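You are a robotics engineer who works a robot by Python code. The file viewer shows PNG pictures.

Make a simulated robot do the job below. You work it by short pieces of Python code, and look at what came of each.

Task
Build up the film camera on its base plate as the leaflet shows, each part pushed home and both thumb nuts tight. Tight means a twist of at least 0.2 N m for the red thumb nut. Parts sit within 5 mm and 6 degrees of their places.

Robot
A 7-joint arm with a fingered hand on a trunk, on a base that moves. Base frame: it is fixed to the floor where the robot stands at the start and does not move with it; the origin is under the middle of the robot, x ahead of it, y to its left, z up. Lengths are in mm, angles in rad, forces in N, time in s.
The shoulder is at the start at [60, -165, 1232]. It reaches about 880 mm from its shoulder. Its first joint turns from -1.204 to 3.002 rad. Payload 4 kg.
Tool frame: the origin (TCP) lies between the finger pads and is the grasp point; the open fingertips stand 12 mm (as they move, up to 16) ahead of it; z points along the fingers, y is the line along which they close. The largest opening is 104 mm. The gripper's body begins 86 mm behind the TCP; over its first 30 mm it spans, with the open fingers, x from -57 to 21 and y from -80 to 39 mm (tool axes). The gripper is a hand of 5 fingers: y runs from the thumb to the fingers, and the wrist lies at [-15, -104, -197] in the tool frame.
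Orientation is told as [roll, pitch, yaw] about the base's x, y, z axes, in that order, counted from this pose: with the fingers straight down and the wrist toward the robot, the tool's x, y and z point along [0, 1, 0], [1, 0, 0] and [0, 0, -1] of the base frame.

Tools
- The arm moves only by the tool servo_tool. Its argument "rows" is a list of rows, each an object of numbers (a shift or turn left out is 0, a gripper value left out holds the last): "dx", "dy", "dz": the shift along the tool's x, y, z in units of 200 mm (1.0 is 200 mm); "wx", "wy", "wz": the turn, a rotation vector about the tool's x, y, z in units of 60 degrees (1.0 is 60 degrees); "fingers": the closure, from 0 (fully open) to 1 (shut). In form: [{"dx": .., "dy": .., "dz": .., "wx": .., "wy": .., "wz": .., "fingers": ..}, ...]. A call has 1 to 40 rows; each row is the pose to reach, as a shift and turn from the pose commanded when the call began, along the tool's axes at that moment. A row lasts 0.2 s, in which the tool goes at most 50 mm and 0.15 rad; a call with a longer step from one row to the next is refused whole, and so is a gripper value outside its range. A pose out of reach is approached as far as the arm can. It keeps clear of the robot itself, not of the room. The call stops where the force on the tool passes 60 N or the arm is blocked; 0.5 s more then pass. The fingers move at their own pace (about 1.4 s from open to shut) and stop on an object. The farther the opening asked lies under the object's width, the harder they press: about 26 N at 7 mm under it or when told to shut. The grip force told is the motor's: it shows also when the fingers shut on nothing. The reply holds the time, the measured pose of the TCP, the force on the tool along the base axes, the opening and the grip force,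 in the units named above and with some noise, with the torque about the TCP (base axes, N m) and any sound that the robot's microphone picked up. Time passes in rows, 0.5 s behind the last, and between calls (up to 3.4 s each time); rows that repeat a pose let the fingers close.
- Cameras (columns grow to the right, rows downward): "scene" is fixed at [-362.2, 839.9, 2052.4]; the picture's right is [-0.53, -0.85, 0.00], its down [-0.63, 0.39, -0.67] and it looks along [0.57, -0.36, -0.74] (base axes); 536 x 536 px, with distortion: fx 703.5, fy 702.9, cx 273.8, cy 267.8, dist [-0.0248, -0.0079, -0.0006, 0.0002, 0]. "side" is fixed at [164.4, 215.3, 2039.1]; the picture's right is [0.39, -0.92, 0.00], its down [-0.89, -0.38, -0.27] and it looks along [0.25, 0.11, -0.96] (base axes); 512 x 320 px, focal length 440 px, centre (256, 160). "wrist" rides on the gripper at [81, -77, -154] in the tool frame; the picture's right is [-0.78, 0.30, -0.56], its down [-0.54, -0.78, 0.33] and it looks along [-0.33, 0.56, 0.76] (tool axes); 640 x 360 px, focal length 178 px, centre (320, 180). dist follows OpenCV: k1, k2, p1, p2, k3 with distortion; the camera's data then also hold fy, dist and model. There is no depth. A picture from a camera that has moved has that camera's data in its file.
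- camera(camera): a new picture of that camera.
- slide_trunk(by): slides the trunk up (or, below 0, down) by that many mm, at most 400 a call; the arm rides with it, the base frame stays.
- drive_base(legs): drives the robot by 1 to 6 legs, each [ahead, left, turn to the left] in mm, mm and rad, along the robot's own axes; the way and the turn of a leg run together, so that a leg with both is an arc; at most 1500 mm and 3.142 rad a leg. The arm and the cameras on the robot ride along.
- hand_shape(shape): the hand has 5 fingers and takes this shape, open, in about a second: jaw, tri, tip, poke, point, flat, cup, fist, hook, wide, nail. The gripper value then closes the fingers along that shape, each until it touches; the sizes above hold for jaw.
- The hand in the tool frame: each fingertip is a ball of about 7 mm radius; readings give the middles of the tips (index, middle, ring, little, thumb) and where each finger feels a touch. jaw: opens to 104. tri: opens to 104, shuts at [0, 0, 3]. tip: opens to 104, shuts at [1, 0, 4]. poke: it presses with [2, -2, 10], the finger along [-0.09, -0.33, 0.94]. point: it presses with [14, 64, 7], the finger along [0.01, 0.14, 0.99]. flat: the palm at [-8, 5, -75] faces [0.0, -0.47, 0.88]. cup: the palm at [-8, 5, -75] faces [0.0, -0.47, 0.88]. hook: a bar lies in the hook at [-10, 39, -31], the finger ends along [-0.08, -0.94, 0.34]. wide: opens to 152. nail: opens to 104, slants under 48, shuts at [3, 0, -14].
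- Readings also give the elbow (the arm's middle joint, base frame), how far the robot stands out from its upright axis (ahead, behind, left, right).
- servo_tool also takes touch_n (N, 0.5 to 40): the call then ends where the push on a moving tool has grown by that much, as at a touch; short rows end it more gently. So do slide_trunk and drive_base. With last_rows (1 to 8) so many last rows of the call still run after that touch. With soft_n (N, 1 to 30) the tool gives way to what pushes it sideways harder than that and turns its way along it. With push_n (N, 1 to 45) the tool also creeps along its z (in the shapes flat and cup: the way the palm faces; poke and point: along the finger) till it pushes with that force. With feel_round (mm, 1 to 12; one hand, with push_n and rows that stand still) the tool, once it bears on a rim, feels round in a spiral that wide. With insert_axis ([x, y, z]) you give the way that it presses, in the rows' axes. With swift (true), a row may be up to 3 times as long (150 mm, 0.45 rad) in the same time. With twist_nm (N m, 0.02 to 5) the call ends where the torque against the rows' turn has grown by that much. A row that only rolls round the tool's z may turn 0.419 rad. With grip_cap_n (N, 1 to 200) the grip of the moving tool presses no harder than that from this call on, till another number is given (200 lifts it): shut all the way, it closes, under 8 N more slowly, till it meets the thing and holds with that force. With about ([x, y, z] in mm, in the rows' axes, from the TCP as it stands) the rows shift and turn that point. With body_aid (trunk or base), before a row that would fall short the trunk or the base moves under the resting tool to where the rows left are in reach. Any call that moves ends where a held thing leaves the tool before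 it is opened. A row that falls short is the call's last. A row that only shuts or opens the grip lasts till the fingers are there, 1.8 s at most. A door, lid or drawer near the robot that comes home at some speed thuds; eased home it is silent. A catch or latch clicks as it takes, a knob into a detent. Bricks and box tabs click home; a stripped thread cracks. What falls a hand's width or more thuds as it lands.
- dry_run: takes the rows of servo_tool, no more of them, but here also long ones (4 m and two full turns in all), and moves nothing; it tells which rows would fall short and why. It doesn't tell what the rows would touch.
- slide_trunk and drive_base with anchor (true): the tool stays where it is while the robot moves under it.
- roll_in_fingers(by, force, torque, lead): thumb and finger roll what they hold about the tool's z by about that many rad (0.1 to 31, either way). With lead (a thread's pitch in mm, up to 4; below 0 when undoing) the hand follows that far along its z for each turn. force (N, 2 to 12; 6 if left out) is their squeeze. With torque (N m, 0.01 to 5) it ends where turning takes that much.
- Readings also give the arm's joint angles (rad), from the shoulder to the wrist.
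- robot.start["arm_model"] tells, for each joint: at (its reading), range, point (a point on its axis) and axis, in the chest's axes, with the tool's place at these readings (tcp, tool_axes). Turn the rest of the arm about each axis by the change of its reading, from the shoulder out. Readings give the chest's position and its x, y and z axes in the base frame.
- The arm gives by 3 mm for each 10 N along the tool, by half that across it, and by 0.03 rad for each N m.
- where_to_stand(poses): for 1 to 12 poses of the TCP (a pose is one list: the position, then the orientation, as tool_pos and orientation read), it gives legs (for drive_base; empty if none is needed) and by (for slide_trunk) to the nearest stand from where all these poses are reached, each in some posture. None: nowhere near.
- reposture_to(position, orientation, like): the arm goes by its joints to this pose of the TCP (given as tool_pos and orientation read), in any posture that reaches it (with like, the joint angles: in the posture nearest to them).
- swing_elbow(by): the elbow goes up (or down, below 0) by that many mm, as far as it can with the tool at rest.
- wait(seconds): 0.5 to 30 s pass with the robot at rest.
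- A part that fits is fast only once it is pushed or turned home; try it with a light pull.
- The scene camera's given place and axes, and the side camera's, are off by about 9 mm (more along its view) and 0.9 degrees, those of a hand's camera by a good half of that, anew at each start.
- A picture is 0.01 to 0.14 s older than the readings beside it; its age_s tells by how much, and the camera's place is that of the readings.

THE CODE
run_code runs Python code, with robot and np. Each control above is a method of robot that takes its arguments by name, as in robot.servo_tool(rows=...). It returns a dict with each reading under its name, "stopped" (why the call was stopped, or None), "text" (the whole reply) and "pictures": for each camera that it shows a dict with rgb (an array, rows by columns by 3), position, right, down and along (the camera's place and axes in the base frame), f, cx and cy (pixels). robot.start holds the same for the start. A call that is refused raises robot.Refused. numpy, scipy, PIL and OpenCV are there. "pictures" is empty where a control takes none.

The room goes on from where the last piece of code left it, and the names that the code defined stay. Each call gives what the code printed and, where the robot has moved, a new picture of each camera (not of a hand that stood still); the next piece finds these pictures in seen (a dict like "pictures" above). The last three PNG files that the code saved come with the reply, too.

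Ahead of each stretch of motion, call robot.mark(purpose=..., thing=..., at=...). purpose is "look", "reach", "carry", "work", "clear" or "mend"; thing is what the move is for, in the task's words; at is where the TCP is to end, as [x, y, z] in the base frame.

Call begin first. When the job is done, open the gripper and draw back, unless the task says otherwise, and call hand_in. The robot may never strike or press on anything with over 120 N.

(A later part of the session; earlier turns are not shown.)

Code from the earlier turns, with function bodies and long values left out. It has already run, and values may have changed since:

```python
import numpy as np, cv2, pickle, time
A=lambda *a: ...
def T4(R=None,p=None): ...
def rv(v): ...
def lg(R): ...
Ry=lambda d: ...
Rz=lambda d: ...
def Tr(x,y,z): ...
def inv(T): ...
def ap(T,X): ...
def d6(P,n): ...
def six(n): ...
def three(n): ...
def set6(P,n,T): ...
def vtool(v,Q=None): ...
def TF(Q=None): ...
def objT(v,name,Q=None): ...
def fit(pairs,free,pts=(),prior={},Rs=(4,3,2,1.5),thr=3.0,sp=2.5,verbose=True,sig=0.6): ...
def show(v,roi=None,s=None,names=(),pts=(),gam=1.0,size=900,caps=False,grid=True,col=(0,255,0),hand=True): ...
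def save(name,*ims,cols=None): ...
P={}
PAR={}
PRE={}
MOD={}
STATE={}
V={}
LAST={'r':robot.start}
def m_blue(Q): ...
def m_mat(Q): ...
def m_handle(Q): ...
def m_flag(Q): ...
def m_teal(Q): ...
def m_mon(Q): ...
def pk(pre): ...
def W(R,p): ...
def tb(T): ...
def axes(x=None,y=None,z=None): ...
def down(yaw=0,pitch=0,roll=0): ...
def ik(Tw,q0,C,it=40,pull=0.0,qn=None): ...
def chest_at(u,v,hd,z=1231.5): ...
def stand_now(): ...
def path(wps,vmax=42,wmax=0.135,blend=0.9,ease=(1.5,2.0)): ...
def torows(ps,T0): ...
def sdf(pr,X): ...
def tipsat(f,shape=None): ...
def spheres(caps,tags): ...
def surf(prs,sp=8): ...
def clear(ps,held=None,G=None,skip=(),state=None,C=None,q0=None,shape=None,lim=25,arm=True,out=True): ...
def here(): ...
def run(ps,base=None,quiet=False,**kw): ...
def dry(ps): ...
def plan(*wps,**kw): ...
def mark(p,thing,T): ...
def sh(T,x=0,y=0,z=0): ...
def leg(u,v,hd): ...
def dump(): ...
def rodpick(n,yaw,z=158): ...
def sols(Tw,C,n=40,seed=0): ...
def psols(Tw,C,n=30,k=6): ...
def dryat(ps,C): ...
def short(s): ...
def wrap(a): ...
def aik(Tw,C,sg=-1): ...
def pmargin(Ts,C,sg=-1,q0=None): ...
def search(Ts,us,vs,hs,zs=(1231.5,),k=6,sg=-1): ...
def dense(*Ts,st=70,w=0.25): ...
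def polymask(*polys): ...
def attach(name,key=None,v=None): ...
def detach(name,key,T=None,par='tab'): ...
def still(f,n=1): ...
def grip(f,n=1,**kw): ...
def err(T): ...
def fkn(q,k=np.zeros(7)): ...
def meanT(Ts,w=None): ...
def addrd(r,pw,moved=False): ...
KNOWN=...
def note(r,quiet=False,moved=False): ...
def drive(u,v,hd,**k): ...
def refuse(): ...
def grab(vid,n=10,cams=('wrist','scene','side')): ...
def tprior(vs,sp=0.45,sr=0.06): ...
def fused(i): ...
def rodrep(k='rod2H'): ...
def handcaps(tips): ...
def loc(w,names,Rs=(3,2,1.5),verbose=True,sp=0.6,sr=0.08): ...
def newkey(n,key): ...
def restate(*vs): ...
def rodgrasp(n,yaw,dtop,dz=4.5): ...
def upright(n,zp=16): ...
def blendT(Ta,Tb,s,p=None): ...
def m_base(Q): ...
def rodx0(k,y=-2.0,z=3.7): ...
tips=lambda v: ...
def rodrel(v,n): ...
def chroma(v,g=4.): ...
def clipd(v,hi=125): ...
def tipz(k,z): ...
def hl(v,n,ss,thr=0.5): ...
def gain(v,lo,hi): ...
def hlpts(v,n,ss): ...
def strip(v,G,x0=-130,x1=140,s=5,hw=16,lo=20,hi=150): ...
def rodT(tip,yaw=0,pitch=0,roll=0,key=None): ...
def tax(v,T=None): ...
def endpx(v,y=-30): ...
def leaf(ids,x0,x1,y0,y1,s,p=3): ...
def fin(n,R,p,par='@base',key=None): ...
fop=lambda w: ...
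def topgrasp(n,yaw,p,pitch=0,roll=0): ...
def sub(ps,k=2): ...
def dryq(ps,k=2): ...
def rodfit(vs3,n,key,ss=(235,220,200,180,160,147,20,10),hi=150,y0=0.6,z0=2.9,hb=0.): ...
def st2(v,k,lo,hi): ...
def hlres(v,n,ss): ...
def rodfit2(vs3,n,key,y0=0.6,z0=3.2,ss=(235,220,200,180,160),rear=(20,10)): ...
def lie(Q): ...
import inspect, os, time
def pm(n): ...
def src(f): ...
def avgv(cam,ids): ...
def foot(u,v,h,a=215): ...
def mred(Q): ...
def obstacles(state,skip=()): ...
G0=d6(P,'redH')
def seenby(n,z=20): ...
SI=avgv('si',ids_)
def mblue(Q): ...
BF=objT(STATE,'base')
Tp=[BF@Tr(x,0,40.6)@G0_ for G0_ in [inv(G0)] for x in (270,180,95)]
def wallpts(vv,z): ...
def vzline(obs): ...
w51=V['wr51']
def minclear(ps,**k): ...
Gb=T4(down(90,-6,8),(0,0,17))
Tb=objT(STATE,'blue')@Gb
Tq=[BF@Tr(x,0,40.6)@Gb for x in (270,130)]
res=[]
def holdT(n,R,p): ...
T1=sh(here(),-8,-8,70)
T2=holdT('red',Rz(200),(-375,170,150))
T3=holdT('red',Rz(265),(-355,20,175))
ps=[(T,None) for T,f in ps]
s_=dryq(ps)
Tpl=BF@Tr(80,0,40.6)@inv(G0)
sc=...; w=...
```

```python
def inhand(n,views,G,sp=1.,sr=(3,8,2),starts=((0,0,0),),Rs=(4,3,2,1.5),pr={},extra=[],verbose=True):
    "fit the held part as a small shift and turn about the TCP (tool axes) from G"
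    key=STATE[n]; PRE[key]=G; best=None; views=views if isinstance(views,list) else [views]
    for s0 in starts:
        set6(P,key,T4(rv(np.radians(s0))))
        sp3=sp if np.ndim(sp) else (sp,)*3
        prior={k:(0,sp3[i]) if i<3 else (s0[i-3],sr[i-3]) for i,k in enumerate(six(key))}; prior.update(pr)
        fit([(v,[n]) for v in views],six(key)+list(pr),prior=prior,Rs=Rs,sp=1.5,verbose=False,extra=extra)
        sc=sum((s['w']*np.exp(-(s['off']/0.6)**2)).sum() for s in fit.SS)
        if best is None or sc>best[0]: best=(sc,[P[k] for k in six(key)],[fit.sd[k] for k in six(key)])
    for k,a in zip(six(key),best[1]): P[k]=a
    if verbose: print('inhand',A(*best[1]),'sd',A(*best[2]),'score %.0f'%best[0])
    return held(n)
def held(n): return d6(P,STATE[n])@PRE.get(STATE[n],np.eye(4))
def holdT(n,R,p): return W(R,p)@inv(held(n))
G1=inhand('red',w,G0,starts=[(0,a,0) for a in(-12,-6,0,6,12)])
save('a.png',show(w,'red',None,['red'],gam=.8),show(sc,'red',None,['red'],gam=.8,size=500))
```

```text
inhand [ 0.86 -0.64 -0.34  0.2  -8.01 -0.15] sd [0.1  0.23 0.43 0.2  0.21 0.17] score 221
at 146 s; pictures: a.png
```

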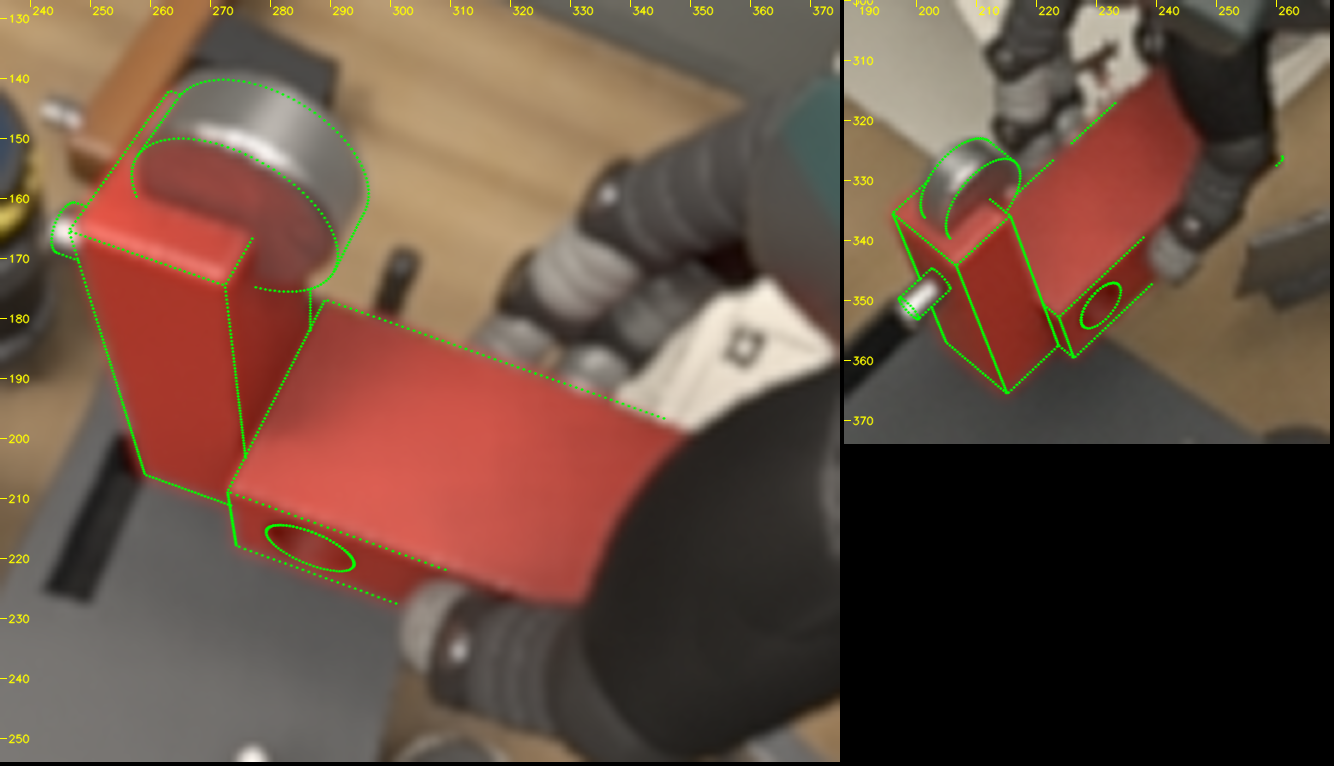

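```python
grip(1,grip_cap_n=200)
w,=grab('54',8,('wrist',)); G2=inhand('red',w,G0,starts=[(0,a,0) for a in(-14,-11,-8)])
drive(0,-428,92)
w,sc,si=grab('55',10); G2=inhand('red',w,G0,starts=[(0,a,0) for a in(-26,-20,-14,-8)])
BL=['base','leaf','nut1','nut2','rod1','rod2']
loc(w,BL,Rs=(6,4,3,2,1.5),sp=6,sr=.6)
save('a.png',show(w,None,2,BL+['red','teal','mat','blue']))
```

```text
t 146.8 stop:None | tcp [-357.1   19.5  191.1] F [ 0.3  0.1 -3.2] M [ 0.03 -0.09 -0.02] open 30.2 grip 26.3 {'mean force': [0.12, -0.35, -2.53], 'touch': [[8.7, 19.3, 3.8], [-9.1, 18.8, 4.3], None, None, [0.3, -21.1, 3.4]]}
inhand [ 0.82 -0.83 -0.4  -0.39 -8.38  0.48] sd [0.1  0.24 0.44 0.21 0.22 0.17] score 215
t 151.0 stop:None | tcp [216.9  28.7 191.7] F [ 0.5 -0.7 -2.6] M [ 0.04 -0.06  0.01] open 30.2 grip 25.5 {'touch': [[7.7, 18.7, 3.9], [-9.2, 19.6, 4.5], None, None, [-1.2, -21.6, 3.2]]}
stand [ -13.8 -424.7   92.8 1210. ]
inhand [ 0.11 -0.23  0.42 -0.21 -8.58  0.01] sd [0.1  0.24 0.47 0.19 0.21 0.17] score 199
loc [ 0.17  1.32 -1.16  0.33 -0.18  0.1 ]
at 151 s; pictures: scene, wrist, side, a.png
```

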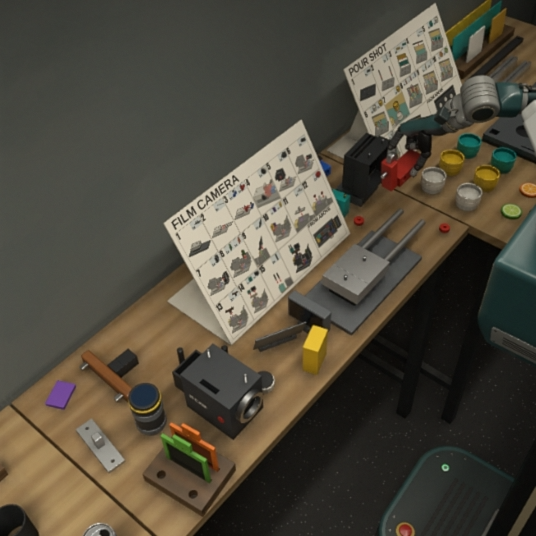

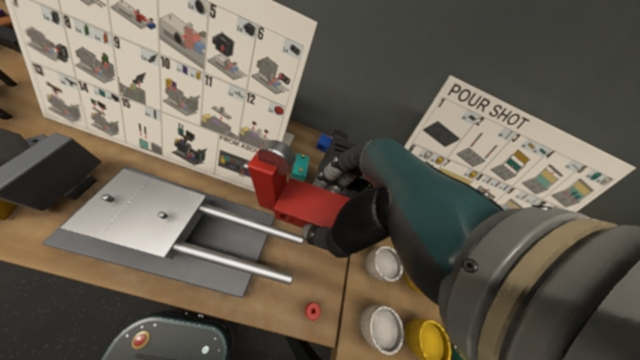

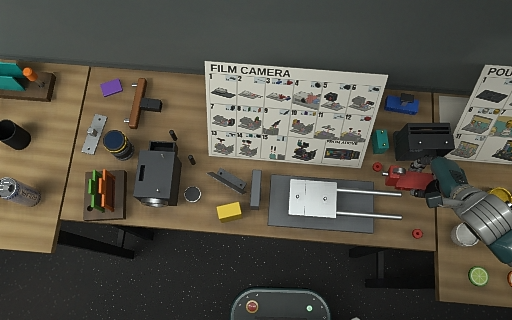

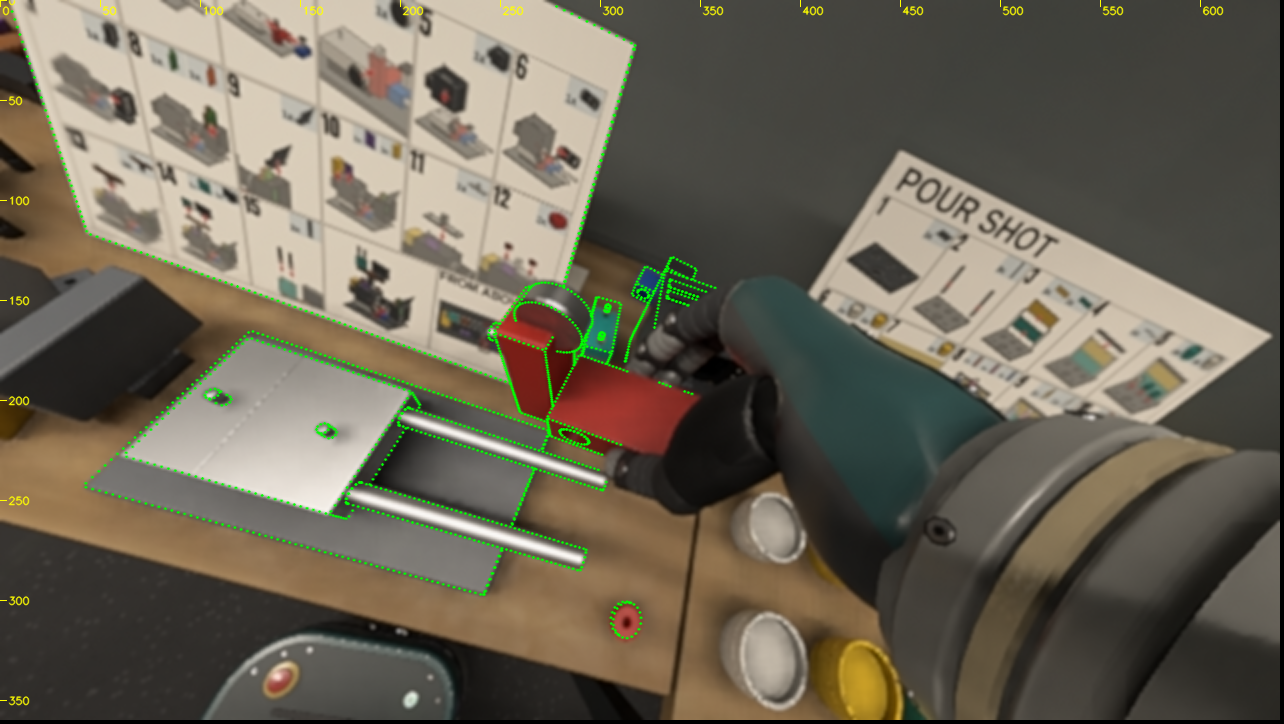

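```python
def onbase(n,x,y,z,R=np.eye(3)): return objT(STATE,'base')@T4(R,(x,y,z))@inv(held(n))
Tpre=onbase('red',264,0,40.7); print(tb(Tpre).round(2))
Tm=blendT(here(),Tpre,0.72); Tm[:3,3]=ap(TF(),[272,-3,115])
ps=[(T,None) for T,f in plan((Tm,1),(Tpre,1,30))]
clear(ps,held='red'); clear([(onbase('red',x,0,40.7),None) for x in (240,200,110,100)],held='red',arm=False)
s_=dryq(ps); print(s_)
if s_=='OK':
    run(ps); w,sc,si=grab('56',12); G2=inhand('red',w,G0,starts=[(0,-8.5,0)]); loc(w,BL,sp=1.5,sr=.2); err(onbase('red',264,0,40.7))
    save('a.png',show(w,(200,60,420,280),5,BL+['red'],gam=.8))
```

```text
[[ -0.    -1.     0.   265.  ]
 [ -0.89  -0.    -0.45  -6.35]
 [  0.45  -0.    -0.89  57.77]
 [  0.     0.     0.     1.  ]]
clear(14): rod1 7(mid@13), rod2 9(idx@13), rod2* 12(HELD@11), rod1* 15(HELD@13) | ik err 0.000, margins [1.56 0.95 1.08 0.25 0.61 0.45 1.82], qend [ 1.24  1.19 -1.48  1.46  2.22 -1.56 -1.18]
clear(4): rod1* -3(HELD@0), rod2* -3(HELD@1), base -1(mid@3), rod2 4(idx@1), rod1 7(mid@0), base* 20(HELD@3), mat 23(wrist@1)
OK
t 154.3 stop:None | tcp [264.   -5.5  56.9] F [-0.3 -0.1 -2.4] M [0.03 0.02 0.03] open 30.2 grip 26.1 {'touch': [[8.3, 18.6, 4.0], [-9.5, 18.7, 4.2], None, None, [-0.8, -21.0, 3.4]]}
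inhand [  0.12  -0.52   0.16   0.18 -10.63   0.21] sd [0.11 0.25 0.49 0.21 0.24 0.18] score 187
loc [ 1.   -0.68  0.39  0.09 -0.24  0.1 ]
err tool axes [-0.18  0.02  0.52] [ 0.36 -2.6   0.32]
at 154 s; pictures: scene, wrist, side, a.png
```

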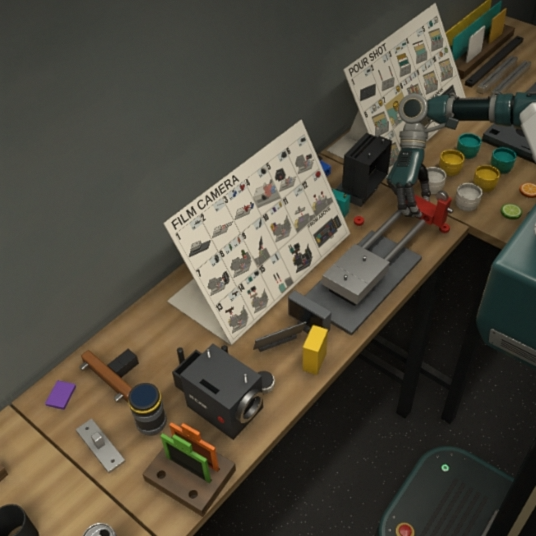

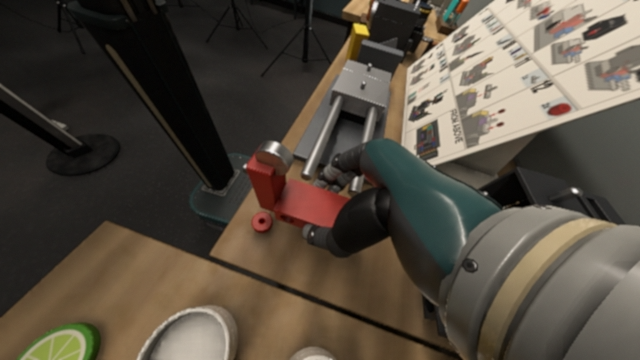

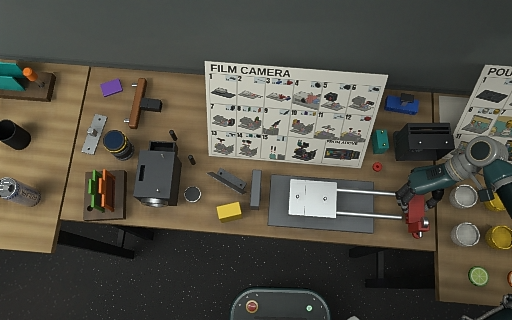

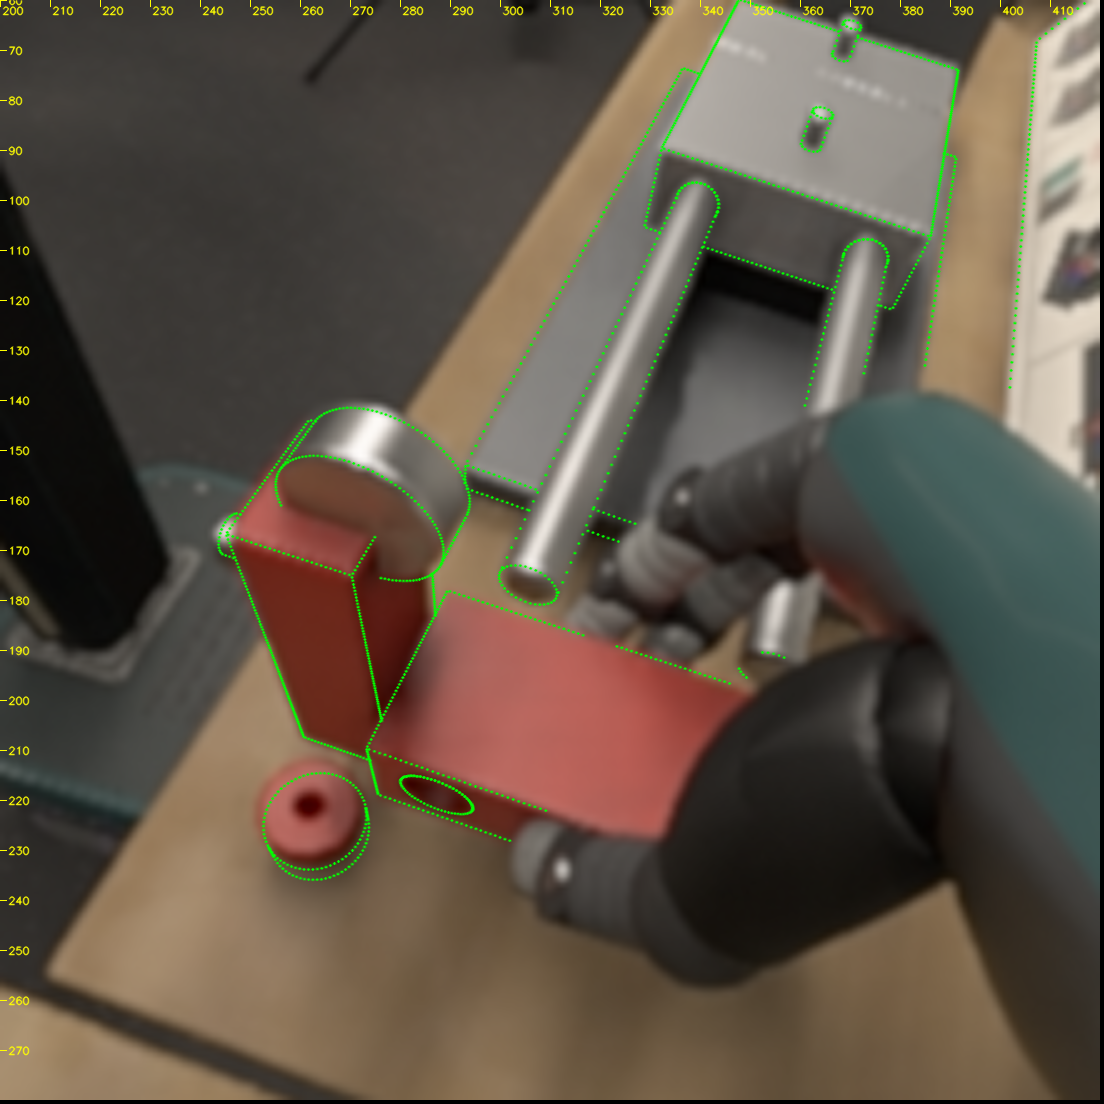

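```python
print({k:round(v,2) for k,v in P.items() if k.split('.')[0] in('wrist','scene','side','nu','rod','b','tab')})
pm('nut2')
def split(n,vid,key):
    "give the views of one moment their own key for a part"
    o=V['wr'+vid]['state'][n]; set6(P,key,d6(P,o)); PAR[key]=PAR.get(o,'tab')
    if o in PRE: PRE[key]=PRE[o]
    for c in('wr','sc','si'):
        if c+vid in V: V[c+vid]['state']=dict(V[c+vid]['state'],**{n:key})
for vid,a in (('53',-8),('55',-8.6)):
    split('red',vid,'redH'+vid); set6(P,'redH'+vid,T4(Ry(a)))
split('red','52','redH52') if V['wr52']['state']['red']=='redH' else None
print(V['wr52']['state']['red'])
save('a.png',*[show(V[k],'nut2',None,['nut2'],size=300) for k in('wr10','wr11','wr55','wr56','sc56','si56')],*[show(V[k],'nut1',None,['nut1'],size=300) for k in('wr10','wr31','wr32','wr20','sc55','si56')],cols=6)
save('b.png',show(V['sc56'],(360,180,470,270),9,['red','rod1','rod2','base'],gam=.8))
save('c.png',show(V['si56'],(330,170,450,250),9,['red','rod1','rod2','base'],gam=.8))
```

```text
{'tab.x': 423.8, 'tab.y': 166.79, 'tab.z': 861.29, 'tab.rz': np.float64(-71.66), 'scene.x': 4.46, 'scene.y': 0.34, 'scene.z': 6.41, 'scene.rx': 0.26, 'scene.ry': -1.01, 'scene.rz': 0.96, 'side.x': -0.93, 'side.y': -1.18, 'side.z': 4.7, 'side.rx': 0.23, 'side.ry': 0.14, 'side.rz': 0.23, 'wrist.x': 1.66, 'wrist.y': 4.88, 'wrist.z': 0.66, 'wrist.rx': 0.06, 'wrist.ry': -0.05, 'wrist.rz': -0.07, 'b.x0': -110.41, 'b.x1': 167.96, 'b.w': 69.61, 'b.t': 11.42, 'b.bl': 60.19, 'b.bw': 46.15, 'b.z0': 37.83, 'b.h': 67.24, 'b.p1': -40.18, 'b.p2': 29.77, 'b.ph': 11.52, 'b.pr': 3.46, 'rod.l': 249, 'rod.r': 7.28, 'nu.h': 8.94, 'nu.r': 12.03, 'b.hy': 30.03, 'b.hz': 52.59, 'b.hr': 7.44}
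nut2 nut20 [286.8 -63.7   0. ] [0. 0. 0.]
   cyl [0.  0.  4.5] z [0. 0. 1.] [12.  12.   4.5] 
red0
at 154 s; pictures: a.png, b.png, c.png
```

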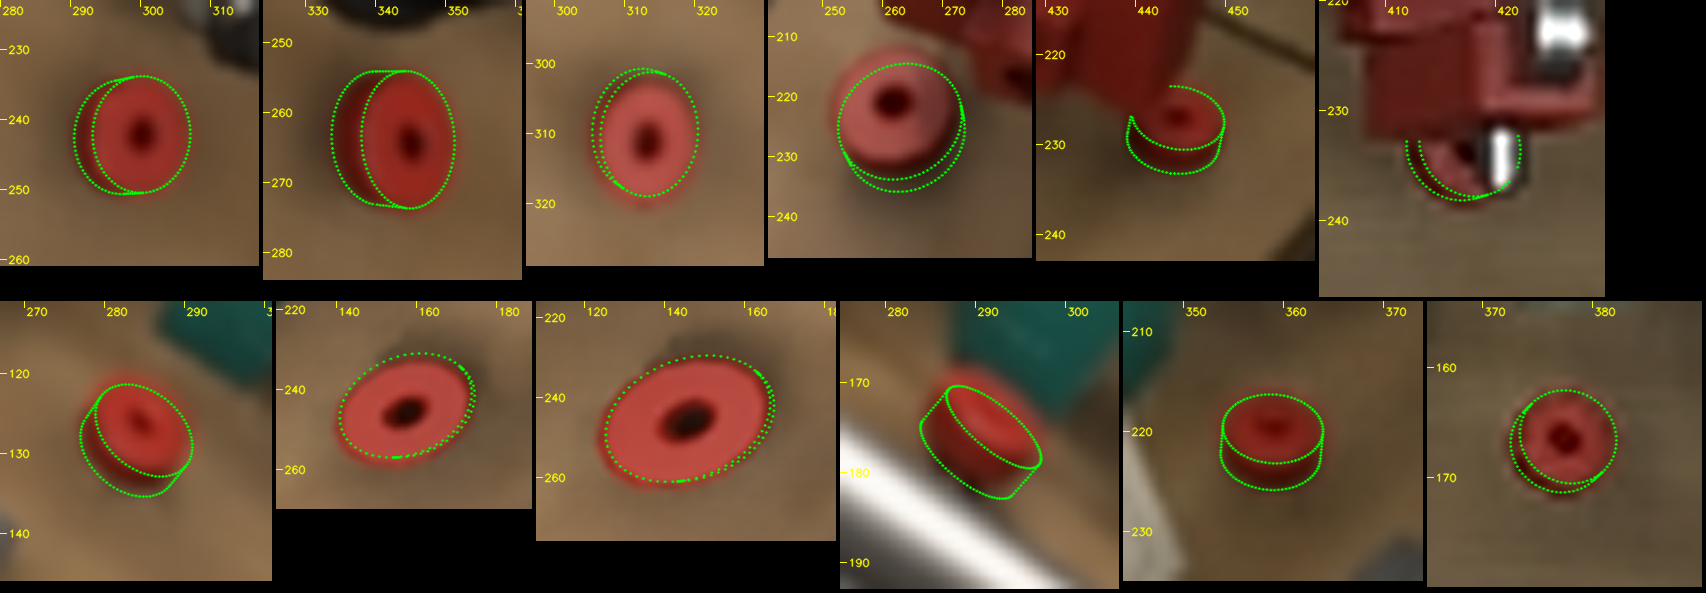

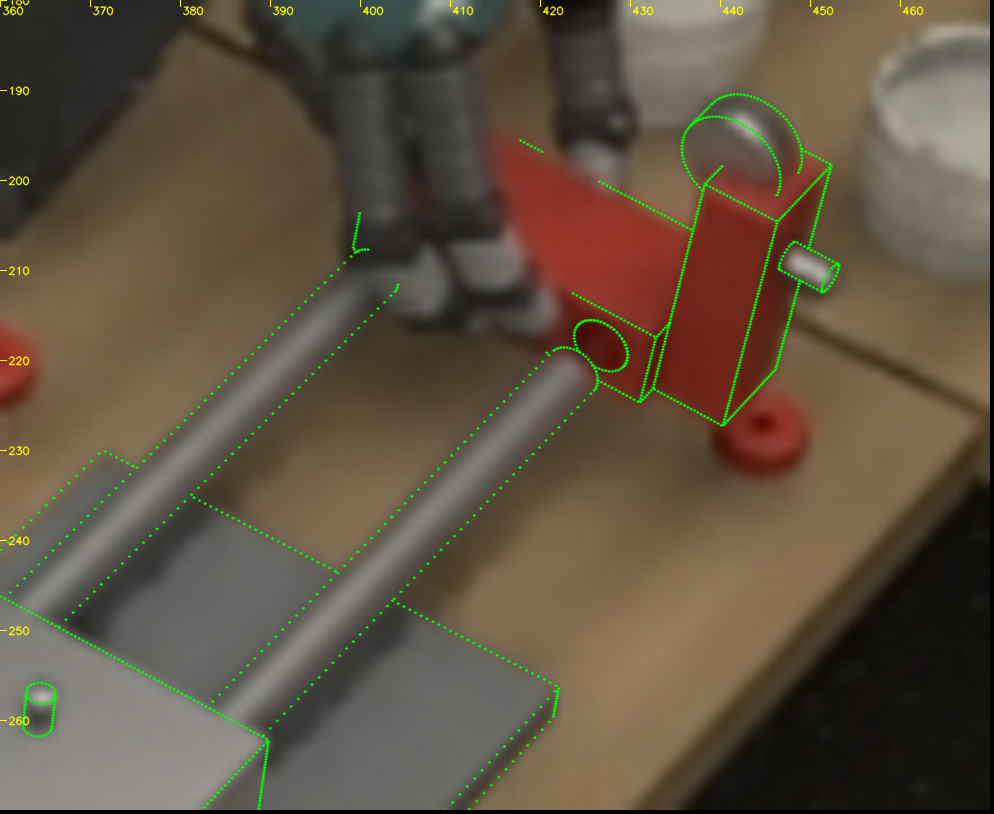

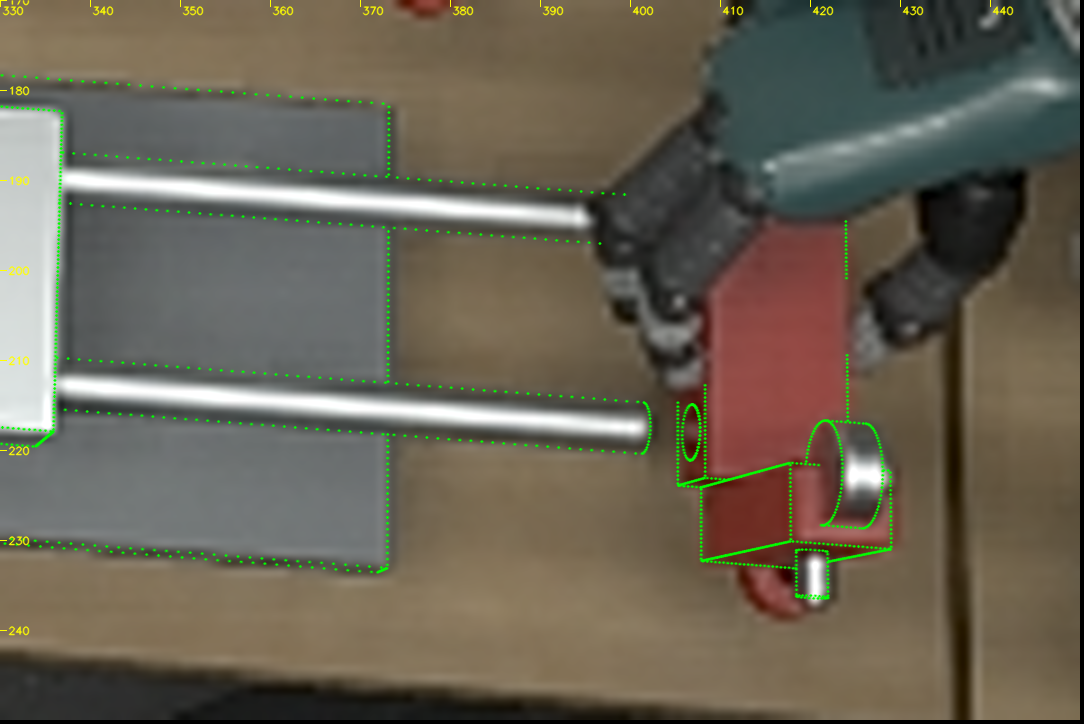

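```python
Pb=dict(P); P['nu.h']=12; P['nu.r']=12
ids=['0','10','11','20','31','32','33','38','42','48','49','50','51','52','53','55','56']
ok={'base':['base0'],'leaf':['leaf0'],'nut1':['nut10'],'nut2':['nut20'],'rod1':['rod1F'],'rod2':['rod2F'],'body':['body0'],'yel':['yel0'],'top':['top0'],'pur':['pur0'],'blue':['blue0'],'red':['red0','redH','redH53','redH55'],'ant1':['ant10'],'ant2':['ant20']}
def objs(v): return [n for n in ok if v['state'].get(n) in ok[n]]
SC=avgv('sc',['43','44','45','46','47','48']); SI=avgv('si',['43','44','45','46','47','48'])
for v in (SC,SI): v['state']=dict(v['state'],rod1='rod1G') if False else v['state']
vw=[V['wr'+i] for i in ids]; vf=[SC,SI]+[V[c+i] for c in('sc','si') for i in('53','55','56')]
t={}
for v in vw: t.update(tprior([v],1.0 if int(v['id'])<50 and v['id']!='0' else 1.4,0.12))
pairs=[(v,objs(v)) for v in vw+[SC,SI]]+[(v,['red','rod1','rod2']) for v in vf[2:]]
free=six('wrist')+six('scene')+six('side')+['tab.z']+sum([three(k+'0') for k in('base','body','yel','top','pur','blue','red')],[])+[k+'0.'+a for k in('nut1','nut2','ant1','ant2') for a in 'xy']+six('leaf0')+['nu.h','nu.r']+[k for k in P if k.startswith('b.') and k not in('b.hr','b.hy','b.hz')]+['r.a','r.b','r.h','r.ua','r.ut','r.uh','r.gy','r.gz','r.gr','r.gt','r.pz','r.pl','r.hz']+[r+'F.'+a for r in('rod1','rod2') for a in('x','y','z','ry','rz')]+six('redH')+six('redH53')+six('redH55')+list(t)
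pr=dict(t); pr.update({k:(P[k],1.) for k in six('redH')+six('redH53')+six('redH55')})
for k in('redH','redH53','redH55'): pr[k+'.y']=(-0.5,0.3); pr[k+'.rx']=(0,0.7); pr[k+'.rz']=(0,0.7)
t0=time.time(); fit(pairs,free,prior=pr,Rs=(3,2,1.5),sp=3,verbose=['wrist','scene','side','tab','base0','nu','b.','r.','rod','redH']); print(time.time()-t0)
for v in vw: print(v['id'],A(*[P[k] for k in six('t'+v['id'])]))
```

```text
n 16295 med|e| 0.22 wrist.x=0.90(0.41) wrist.y=3.80(0.33) wrist.z=-0.14(0.50) wrist.rx=-0.16(0.04) wrist.ry=0.06(0.04) wrist.rz=-0.12(0.05) scene.x=0.47(1.66) scene.y=-2.04(1.22) scene.z=6.16(0.81) scene.rx=0.19(0.04) scene.ry=-0.83(0.06) scene.rz=0.96(0.05) side.x=-0.77(1.38) side.y=-4.45(1.50) side.z=4.90(0.76) side.rx=0.06(0.07) side.ry=0.12(0.07) side.rz=0.31(0.06) tab.z=862.23(0.62) base0.x=0.81(0.35) base0.y=-3.85(0.33) base0.rz=-0.14(0.06) nut10.x=180.06(0.37) nut10.y=110.34(0.37) nut20.x=285.28(0.41) nut20.y=-64.96(0.40) nu.h=10.36(0.19) nu.r=11.63(0.06) b.x0=-108.37(0.13) b.x1=167.66(0.11) b.w=69.23(0.05) b.t=11.42(0.09) b.bl=59.95(0.05) b.bw=45.89(0.04) b.z0=38.00(0.09) b.h=67.47(0.08) b.p1=-39.90(0.26) b.p2=29.97(0.20) b.ph=11.31(0.29) b.pr=3.69(0.12) r.a=20.03(0.06) r.b=44.26(0.18) r.h=24.32(0.22) r.ua=13.41(0.11) r.ut=20.93(0.12) r.uh=73.53(0.33) r.gy=-46.45(0.31) r.gz=77.44(0.47) r.gr=13.40(0.25) r.gt=5.63(0.21) r.pz=51.36(1.43) r.pl=12.58(0.78) r.hz=11.88(0.65) rod1F.x=229.20(0.43) rod1F.y=30.86(0.32) rod1F.z=51.59(0.76) rod1F.ry=-10.11(0.70) rod1F.rz=-2.85(0.21) rod2F.x=227.86(0.20) rod2F.y=-29.02(0.10) rod2F.z=51.18(0.19) rod2F.ry=0.57(0.14) rod2F.rz=0.30(0.06) redH.x=0.56(0.35) redH.y=-0.52(0.22) redH.z=0.32(0.60) redH.rx=0.35(0.25) redH.ry=-10.77(0.27) redH.rz=0.35(0.23) redH53.x=1.27(0.35) redH53.y=-0.56(0.22) redH53.z=-0.08(0.60) redH53.rx=0.45(0.23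) redH53.ry=-8.35(0.24) redH53.rz=0.08(0.22) redH55.x=0.56(0.35) redH55.y=-0.43(0.22) redH55.z=0.34(0.59) redH55.rx=0.01(0.23) redH55.ry=-8.88(0.25) redH55.rz=0.40(0.22)
25.96197271347046
0 [ 0.11  1.37 -0.02  0.06  0.08 -0.11]
10 [ 0.11 -1.1   0.48 -0.05 -0.05  0.05]
11 [-0.22 -0.38  0.43 -0.11 -0.01 -0.04]
20 [ 0.84 -0.16  0.73 -0.05 -0.08  0.  ]
31 [ 0.76  0.15  0.65 -0.02 -0.02 -0.09]
32 [-0.02  1.04  0.32 -0.01  0.06  0.04]
33 [-0.14  0.41 -0.86 -0.02  0.05  0.09]
38 [-0.3  -0.51  0.36 -0.19 -0.01  0.05]
42 [ 0.07 -0.12  0.6  -0.18 -0.12  0.1 ]
48 [-0.56 -0.01 -0.48 -0.1  -0.04  0.04]
49 [-0.18  0.54 -0.36  0.11 -0.04  0.01]
50 [ 0.75 -0.15 -0.01  0.15 -0.04 -0.11]
51 [ 0.21 -0.87 -0.75  0.05  0.03 -0.13]
52 [ 0.25 -0.22 -0.73  0.12  0.16 -0.01]
53 [ 1.17 -0.49 -0.57  0.12  0.02  0.06]
55 [ 0.04  0.36 -0.66  0.06 -0.02  0.04]
56 [ 1.27 -0.01 -0.13  0.07  0.01  0.02]
at 154 s; pictures: none, as the robot has not moved
```

```python
for r,y in(('rod1',30),('rod2',-30)):
    PRE[r+'F']=Tr(168.3,0,0); set6(P,r+'F',Tr(60,y,52.6))
print(MOD['rod1'](P)[0][1][:3,3])
vr=[V['wr55'],V['wr56'],V['sc55'],V['sc56'],V['si55'],V['si56'],V['sc49'],V['si49'],V['sc52'],V['si52']]
fr=[r+'F.'+a for r in('rod1','rod2') for a in('x','ry','rz')]
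pr={k:(P[k],1.0 if k[-2:]=='.x' else 0.5) for k in fr}
fit([(v,['rod1','rod2']) for v in vr]+[(V['wr48'],['rod2']),(V['wr20'],[])],fr+['rod.r'],prior={**pr,'rod.r':(7.5,.2)},Rs=(2,1.5,1.2),sp=2)
for r in('rod1','rod2'): print(r,(inv(objT(STATE,'base'))@objT(STATE,r))[:3,3])
save('a.png',show(chroma(V['wr56']),(280,140,380,210),8,['rod1','rod2']),show(V['wr55'],(180,190,320,300),5,['rod1','rod2'],gam=.8))
save('b.png',show(V['sc55'],(350,200,440,270),7,['rod1','rod2'],gam=.8),show(V['si55'],(330,180,420,230),7,['rod1','rod2'],gam=.8))
```

```text
[-124.5    0.     0. ]
n 1445 med|e| 0.17 rod1F.x=59.19(0.39) rod1F.ry=0.05(0.20) rod1F.rz=0.11(0.07) rod2F.x=59.29(0.25) rod2F.ry=0.07(0.08) rod2F.rz=0.27(0.03) rod.r=7.76(0.04)
rod1 [227.49  30.33  52.45]
rod2 [227.59 -29.2   52.4 ]
at 154 s; pictures: a.png, b.png
```

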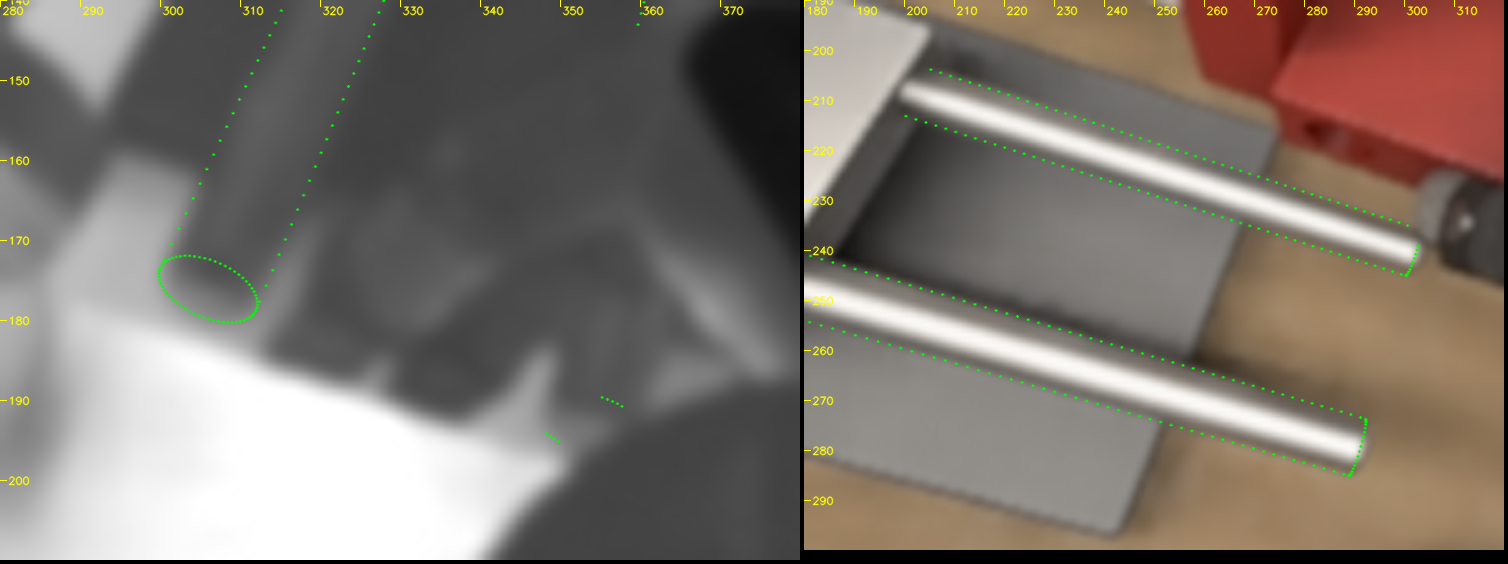

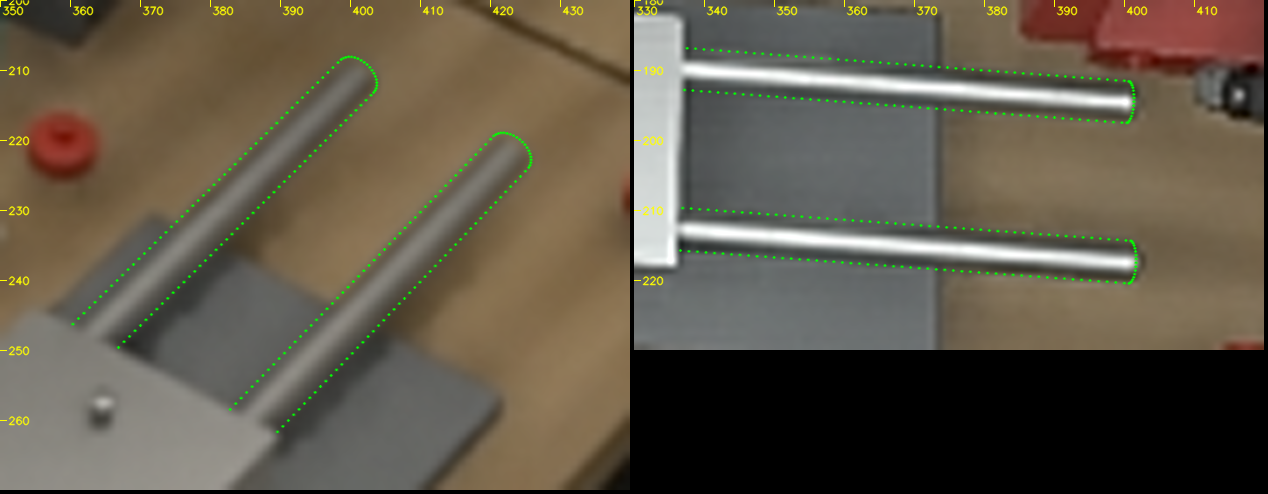

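```python
P['rod.r']=7.55
def meas(vid,n,G,names,s0=None,n_=12,sp=1.2,sr=0.15,spi=(1,.4,1),sri=(1,4,1),fixed=True,Rs=(3,2,1.5),gy=None):
    "new pictures; the hand against known things and the part in the hand, together"
    w,sc,si=grab(vid,n_); key=n+'H'+vid; old=STATE[n]; PAR[key]='tool'; PRE[key]=G
    D=held(n)@inv(G); set6(P,key,D if s0 is None else T4(rv(np.radians(s0)))); STATE[n]=key; restate(w,sc,si)
    t=tprior([w],sp,sr); pr=dict(t); pr.update({k:(P[k],(tuple(spi)+tuple(sri))[i]) for i,k in enumerate(six(key))})
    fit([(w,list(names)+[n])]+([(sc,[n]),(si,[n])] if fixed else []),list(pr),prior=pr,Rs=Rs,sp=1.8,verbose=False)
    LAST['T']=vtool(w); print('loc',A(*[P[k] for k in t]),'inhand',A(*[P[k] for k in six(key)]))
    return w,sc,si
def rel(n,ref='base',R=np.eye(3)):
    D=inv(objT(STATE,ref))@here()@held(n); print(n,'in',ref,D[:3,3],np.degrees(lg(D[:3,:3]@R.T))); return D
LAST['T']=vtool(V['wr56']); rel('red')
run([(T,None) for T,f in plan((onbase('red',250,0.5,40.2),1),vmax=10)])
w,sc,si=meas('57','red',G0,BL); rel('red')
save('a.png',show(w,(240,135,380,240),8,BL+['red'],gam=.8))
save('b.png',show(sc,(390,185,460,240),10,['red','rod1','rod2'],gam=.8),show(si,(385,185,435,245),9,['red','rod1','rod2'],gam=.8))
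```

```text
red in base [263.65   1.58  40.03] [ 2.5  -0.62  0.03]
t 156.1 stop:None | tcp [250.6  -7.   56.2] F [ 0.5 -0.1 -2. ] M [ 0.08 -0.01  0.  ] open 30.2 grip 25.9 {'touch': [[7.0, 19.9, 3.6], [-9.0, 18.7, 3.5], None, None, [0.2, -20.7, 3.1]]}
loc [ 1.47  0.02 -0.71  0.12 -0.04  0.11] inhand [  0.77  -0.67   0.17   0.3  -10.99   0.85]
red in base [250.24  -0.42  41.  ] [ 0.7  -0.15 -0.48]
at 156 s; pictures: scene, wrist, side, a.png, b.png
```

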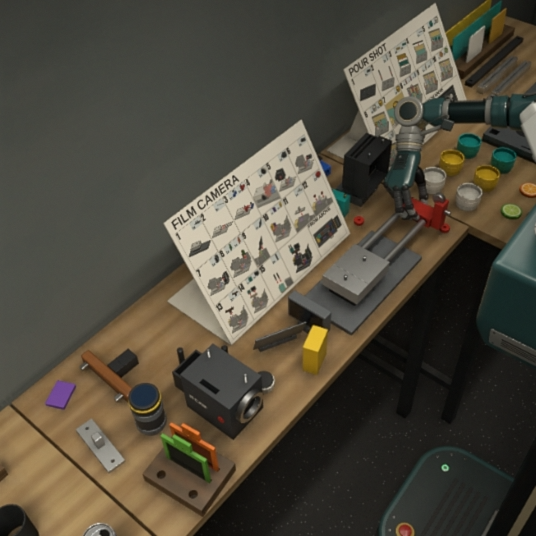

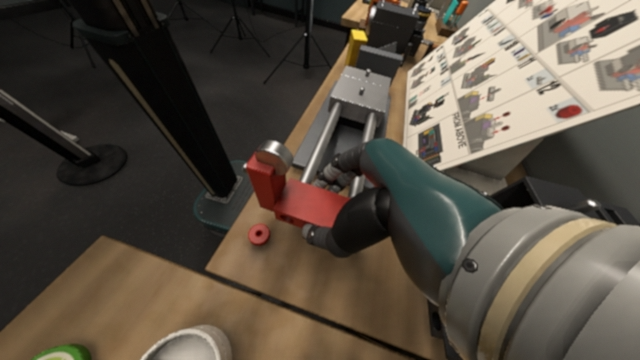

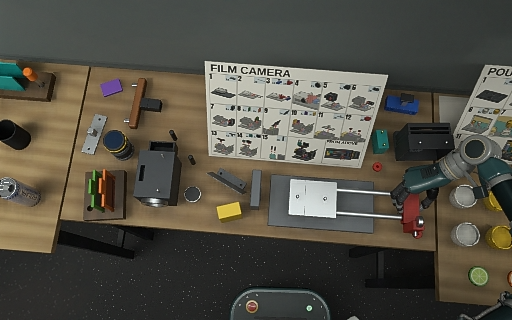

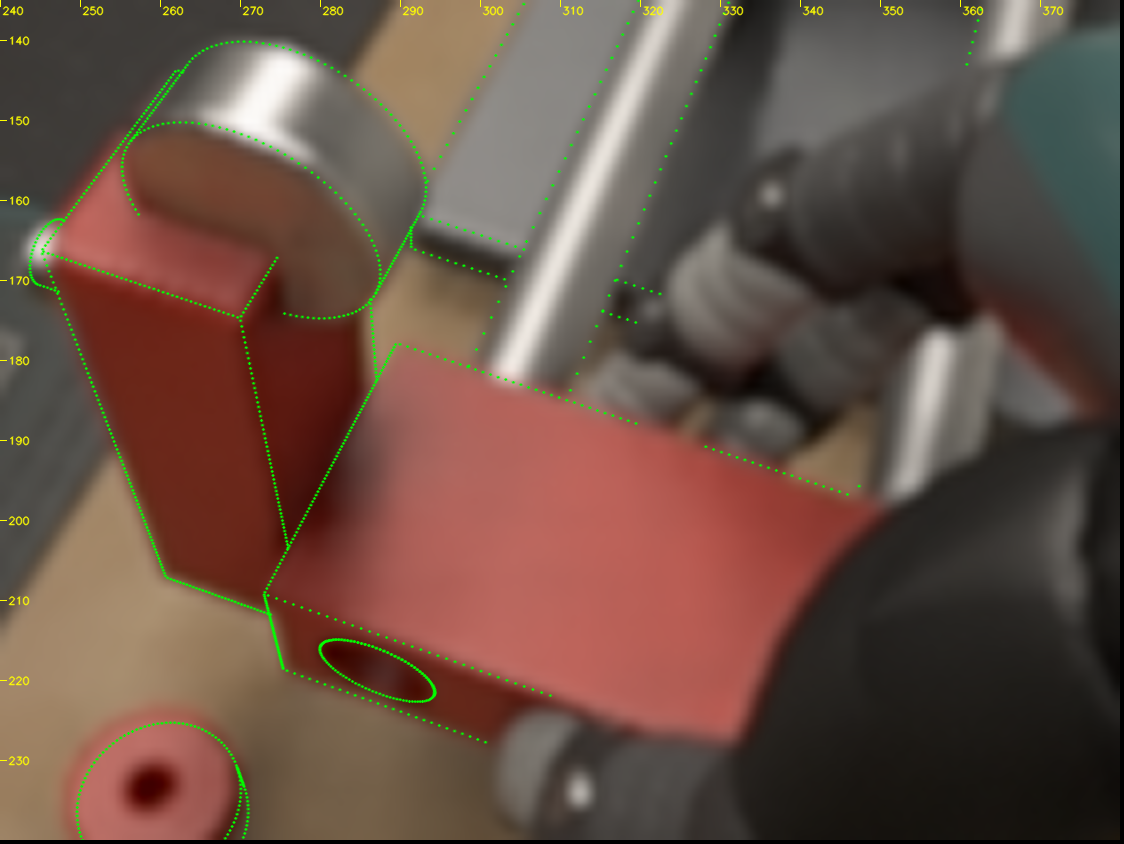

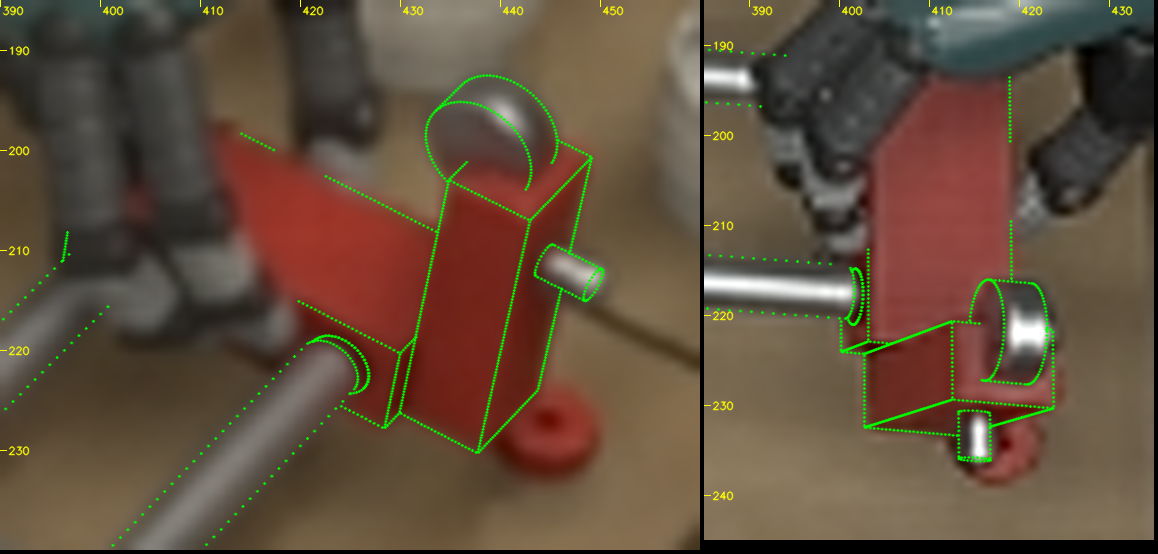

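```python
T1=onbase('red',249.5,0.4,40.3); 
ps=[(T1,None),(T1,None)]+[(onbase('red',x,0.4,40.3),None) for x in (248,246.5,245,243,240,236)]
r=run(ps,touch_n=4); rel('red');
```

```text
t 158.1 stop:None | tcp [236.9  -5.2  55.5] F [-0.4 -0.9 -1.8] M [0.11 0.03 0.  ] open 30.1 grip 25.9 {'touch': [[8.3, 18.5, 4.3], [-8.4, 18.6, 4.7], None, None, [0.5, -20.9, 2.7]]}
red in base [236.51   1.96  38.97] [-0.23 -0.03  0.06]
at 158 s; pictures: scene, wrist, side
```

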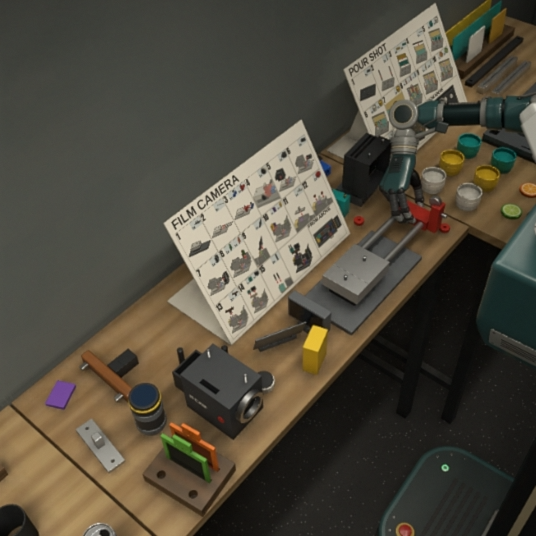

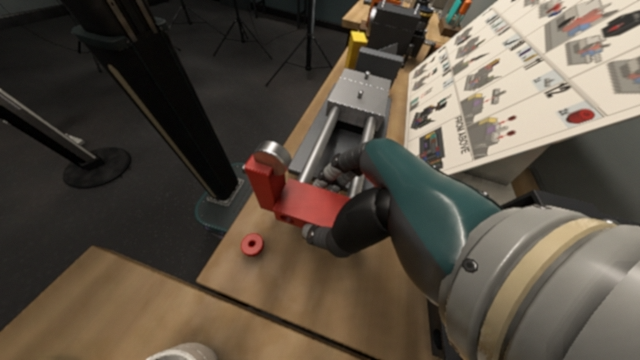

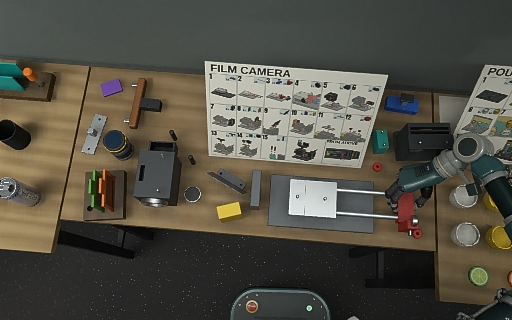

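```python
_note0=note
def note(r,quiet=False,moved=False):
    raw0=LAST.get('raw'); T0=LAST['T']
    _note0(r,True,moved); raw=LAST['T']; LAST['raw']=raw
    if raw0 is not None and not moved:
        D=inv(raw0)@raw; k=np.exp(-(np.linalg.norm(D[:3,3])/300)**2-(np.linalg.norm(lg(D))/0.8)**2)
        O=inv(raw0)@T0; LAST['T']=raw@T4(rv(k*lg(O)),k*O[:3,3])
    if not quiet:
        T=tb(LAST['T']); ft=TF()[:3,:3].T
        print('t %.1f stop:%s | tcp %s F %s M %s open %.1f grip %.1f'%(r['t'],r['stopped'],np.round(T[:3,3],1),np.round(ft@r['force'],1),ft@r['ft_torque'],r['opening'],r['grasp_force']),{k:a for k,a in r.items() if k not in KNOWN} or '')
    return r
_grab1=grab
def grab(vid,n=10,cams=('wrist','scene','side')):
    T=LAST['T']; LAST['T']=LAST['raw']; out=_grab1(vid,n,cams); LAST['T']=T; set6(P,'t'+vid,inv(LAST['raw'])@T); return out
LAST['raw']=LAST['T']; LAST['T']=LAST['raw']@d6(P,'t57'); rel('red')
ub=objT(STATE,'base')[:3,0]
def along(T,d): T=T.copy(); T[:3,3]+=ub*d; return T
T0=here(); Te=along(T0,108-236.5)
mark('work','red follow-focus',along(T0,80-236.5))
ps=[(T,None) for T,f in path([(T0,1),(Te,1)],vmax=14)]
r=run(ps,touch_n=9); rel('red')
w,sc,si=meas('58','red',G0,BL); rel('red')
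save('a.png',show(w,(200,60,420,280),5,BL+['red'],gam=.8))
```

```text
red in base [236.56   1.04  40.32] [-0.18 -0.2   0.02]
t 163.7 stop:None | tcp [111.   -6.3  57.9] F [ 5.4 -1.4 -0.7] M [ 0.14  0.11 -0.02] open 29.1 grip 25.5 {'touch': [[7.9, 19.2, 4.3], [-9.2, 18.2, 3.5], None, None, [0.0, -20.3, 2.7]]}
red in base [110.67   0.58  41.35] [-0.2  -0.05 -0.21]
loc [ 0.05 -0.5   1.04  0.2  -0.22 -0.01] inhand [  1.46  -1.16  -0.18   0.07 -12.41   0.75]
red in base [111.58   0.84  40.08] [ 1.41  0.17 -0.08]
at 164 s; pictures: scene, wrist, side, a.png
```

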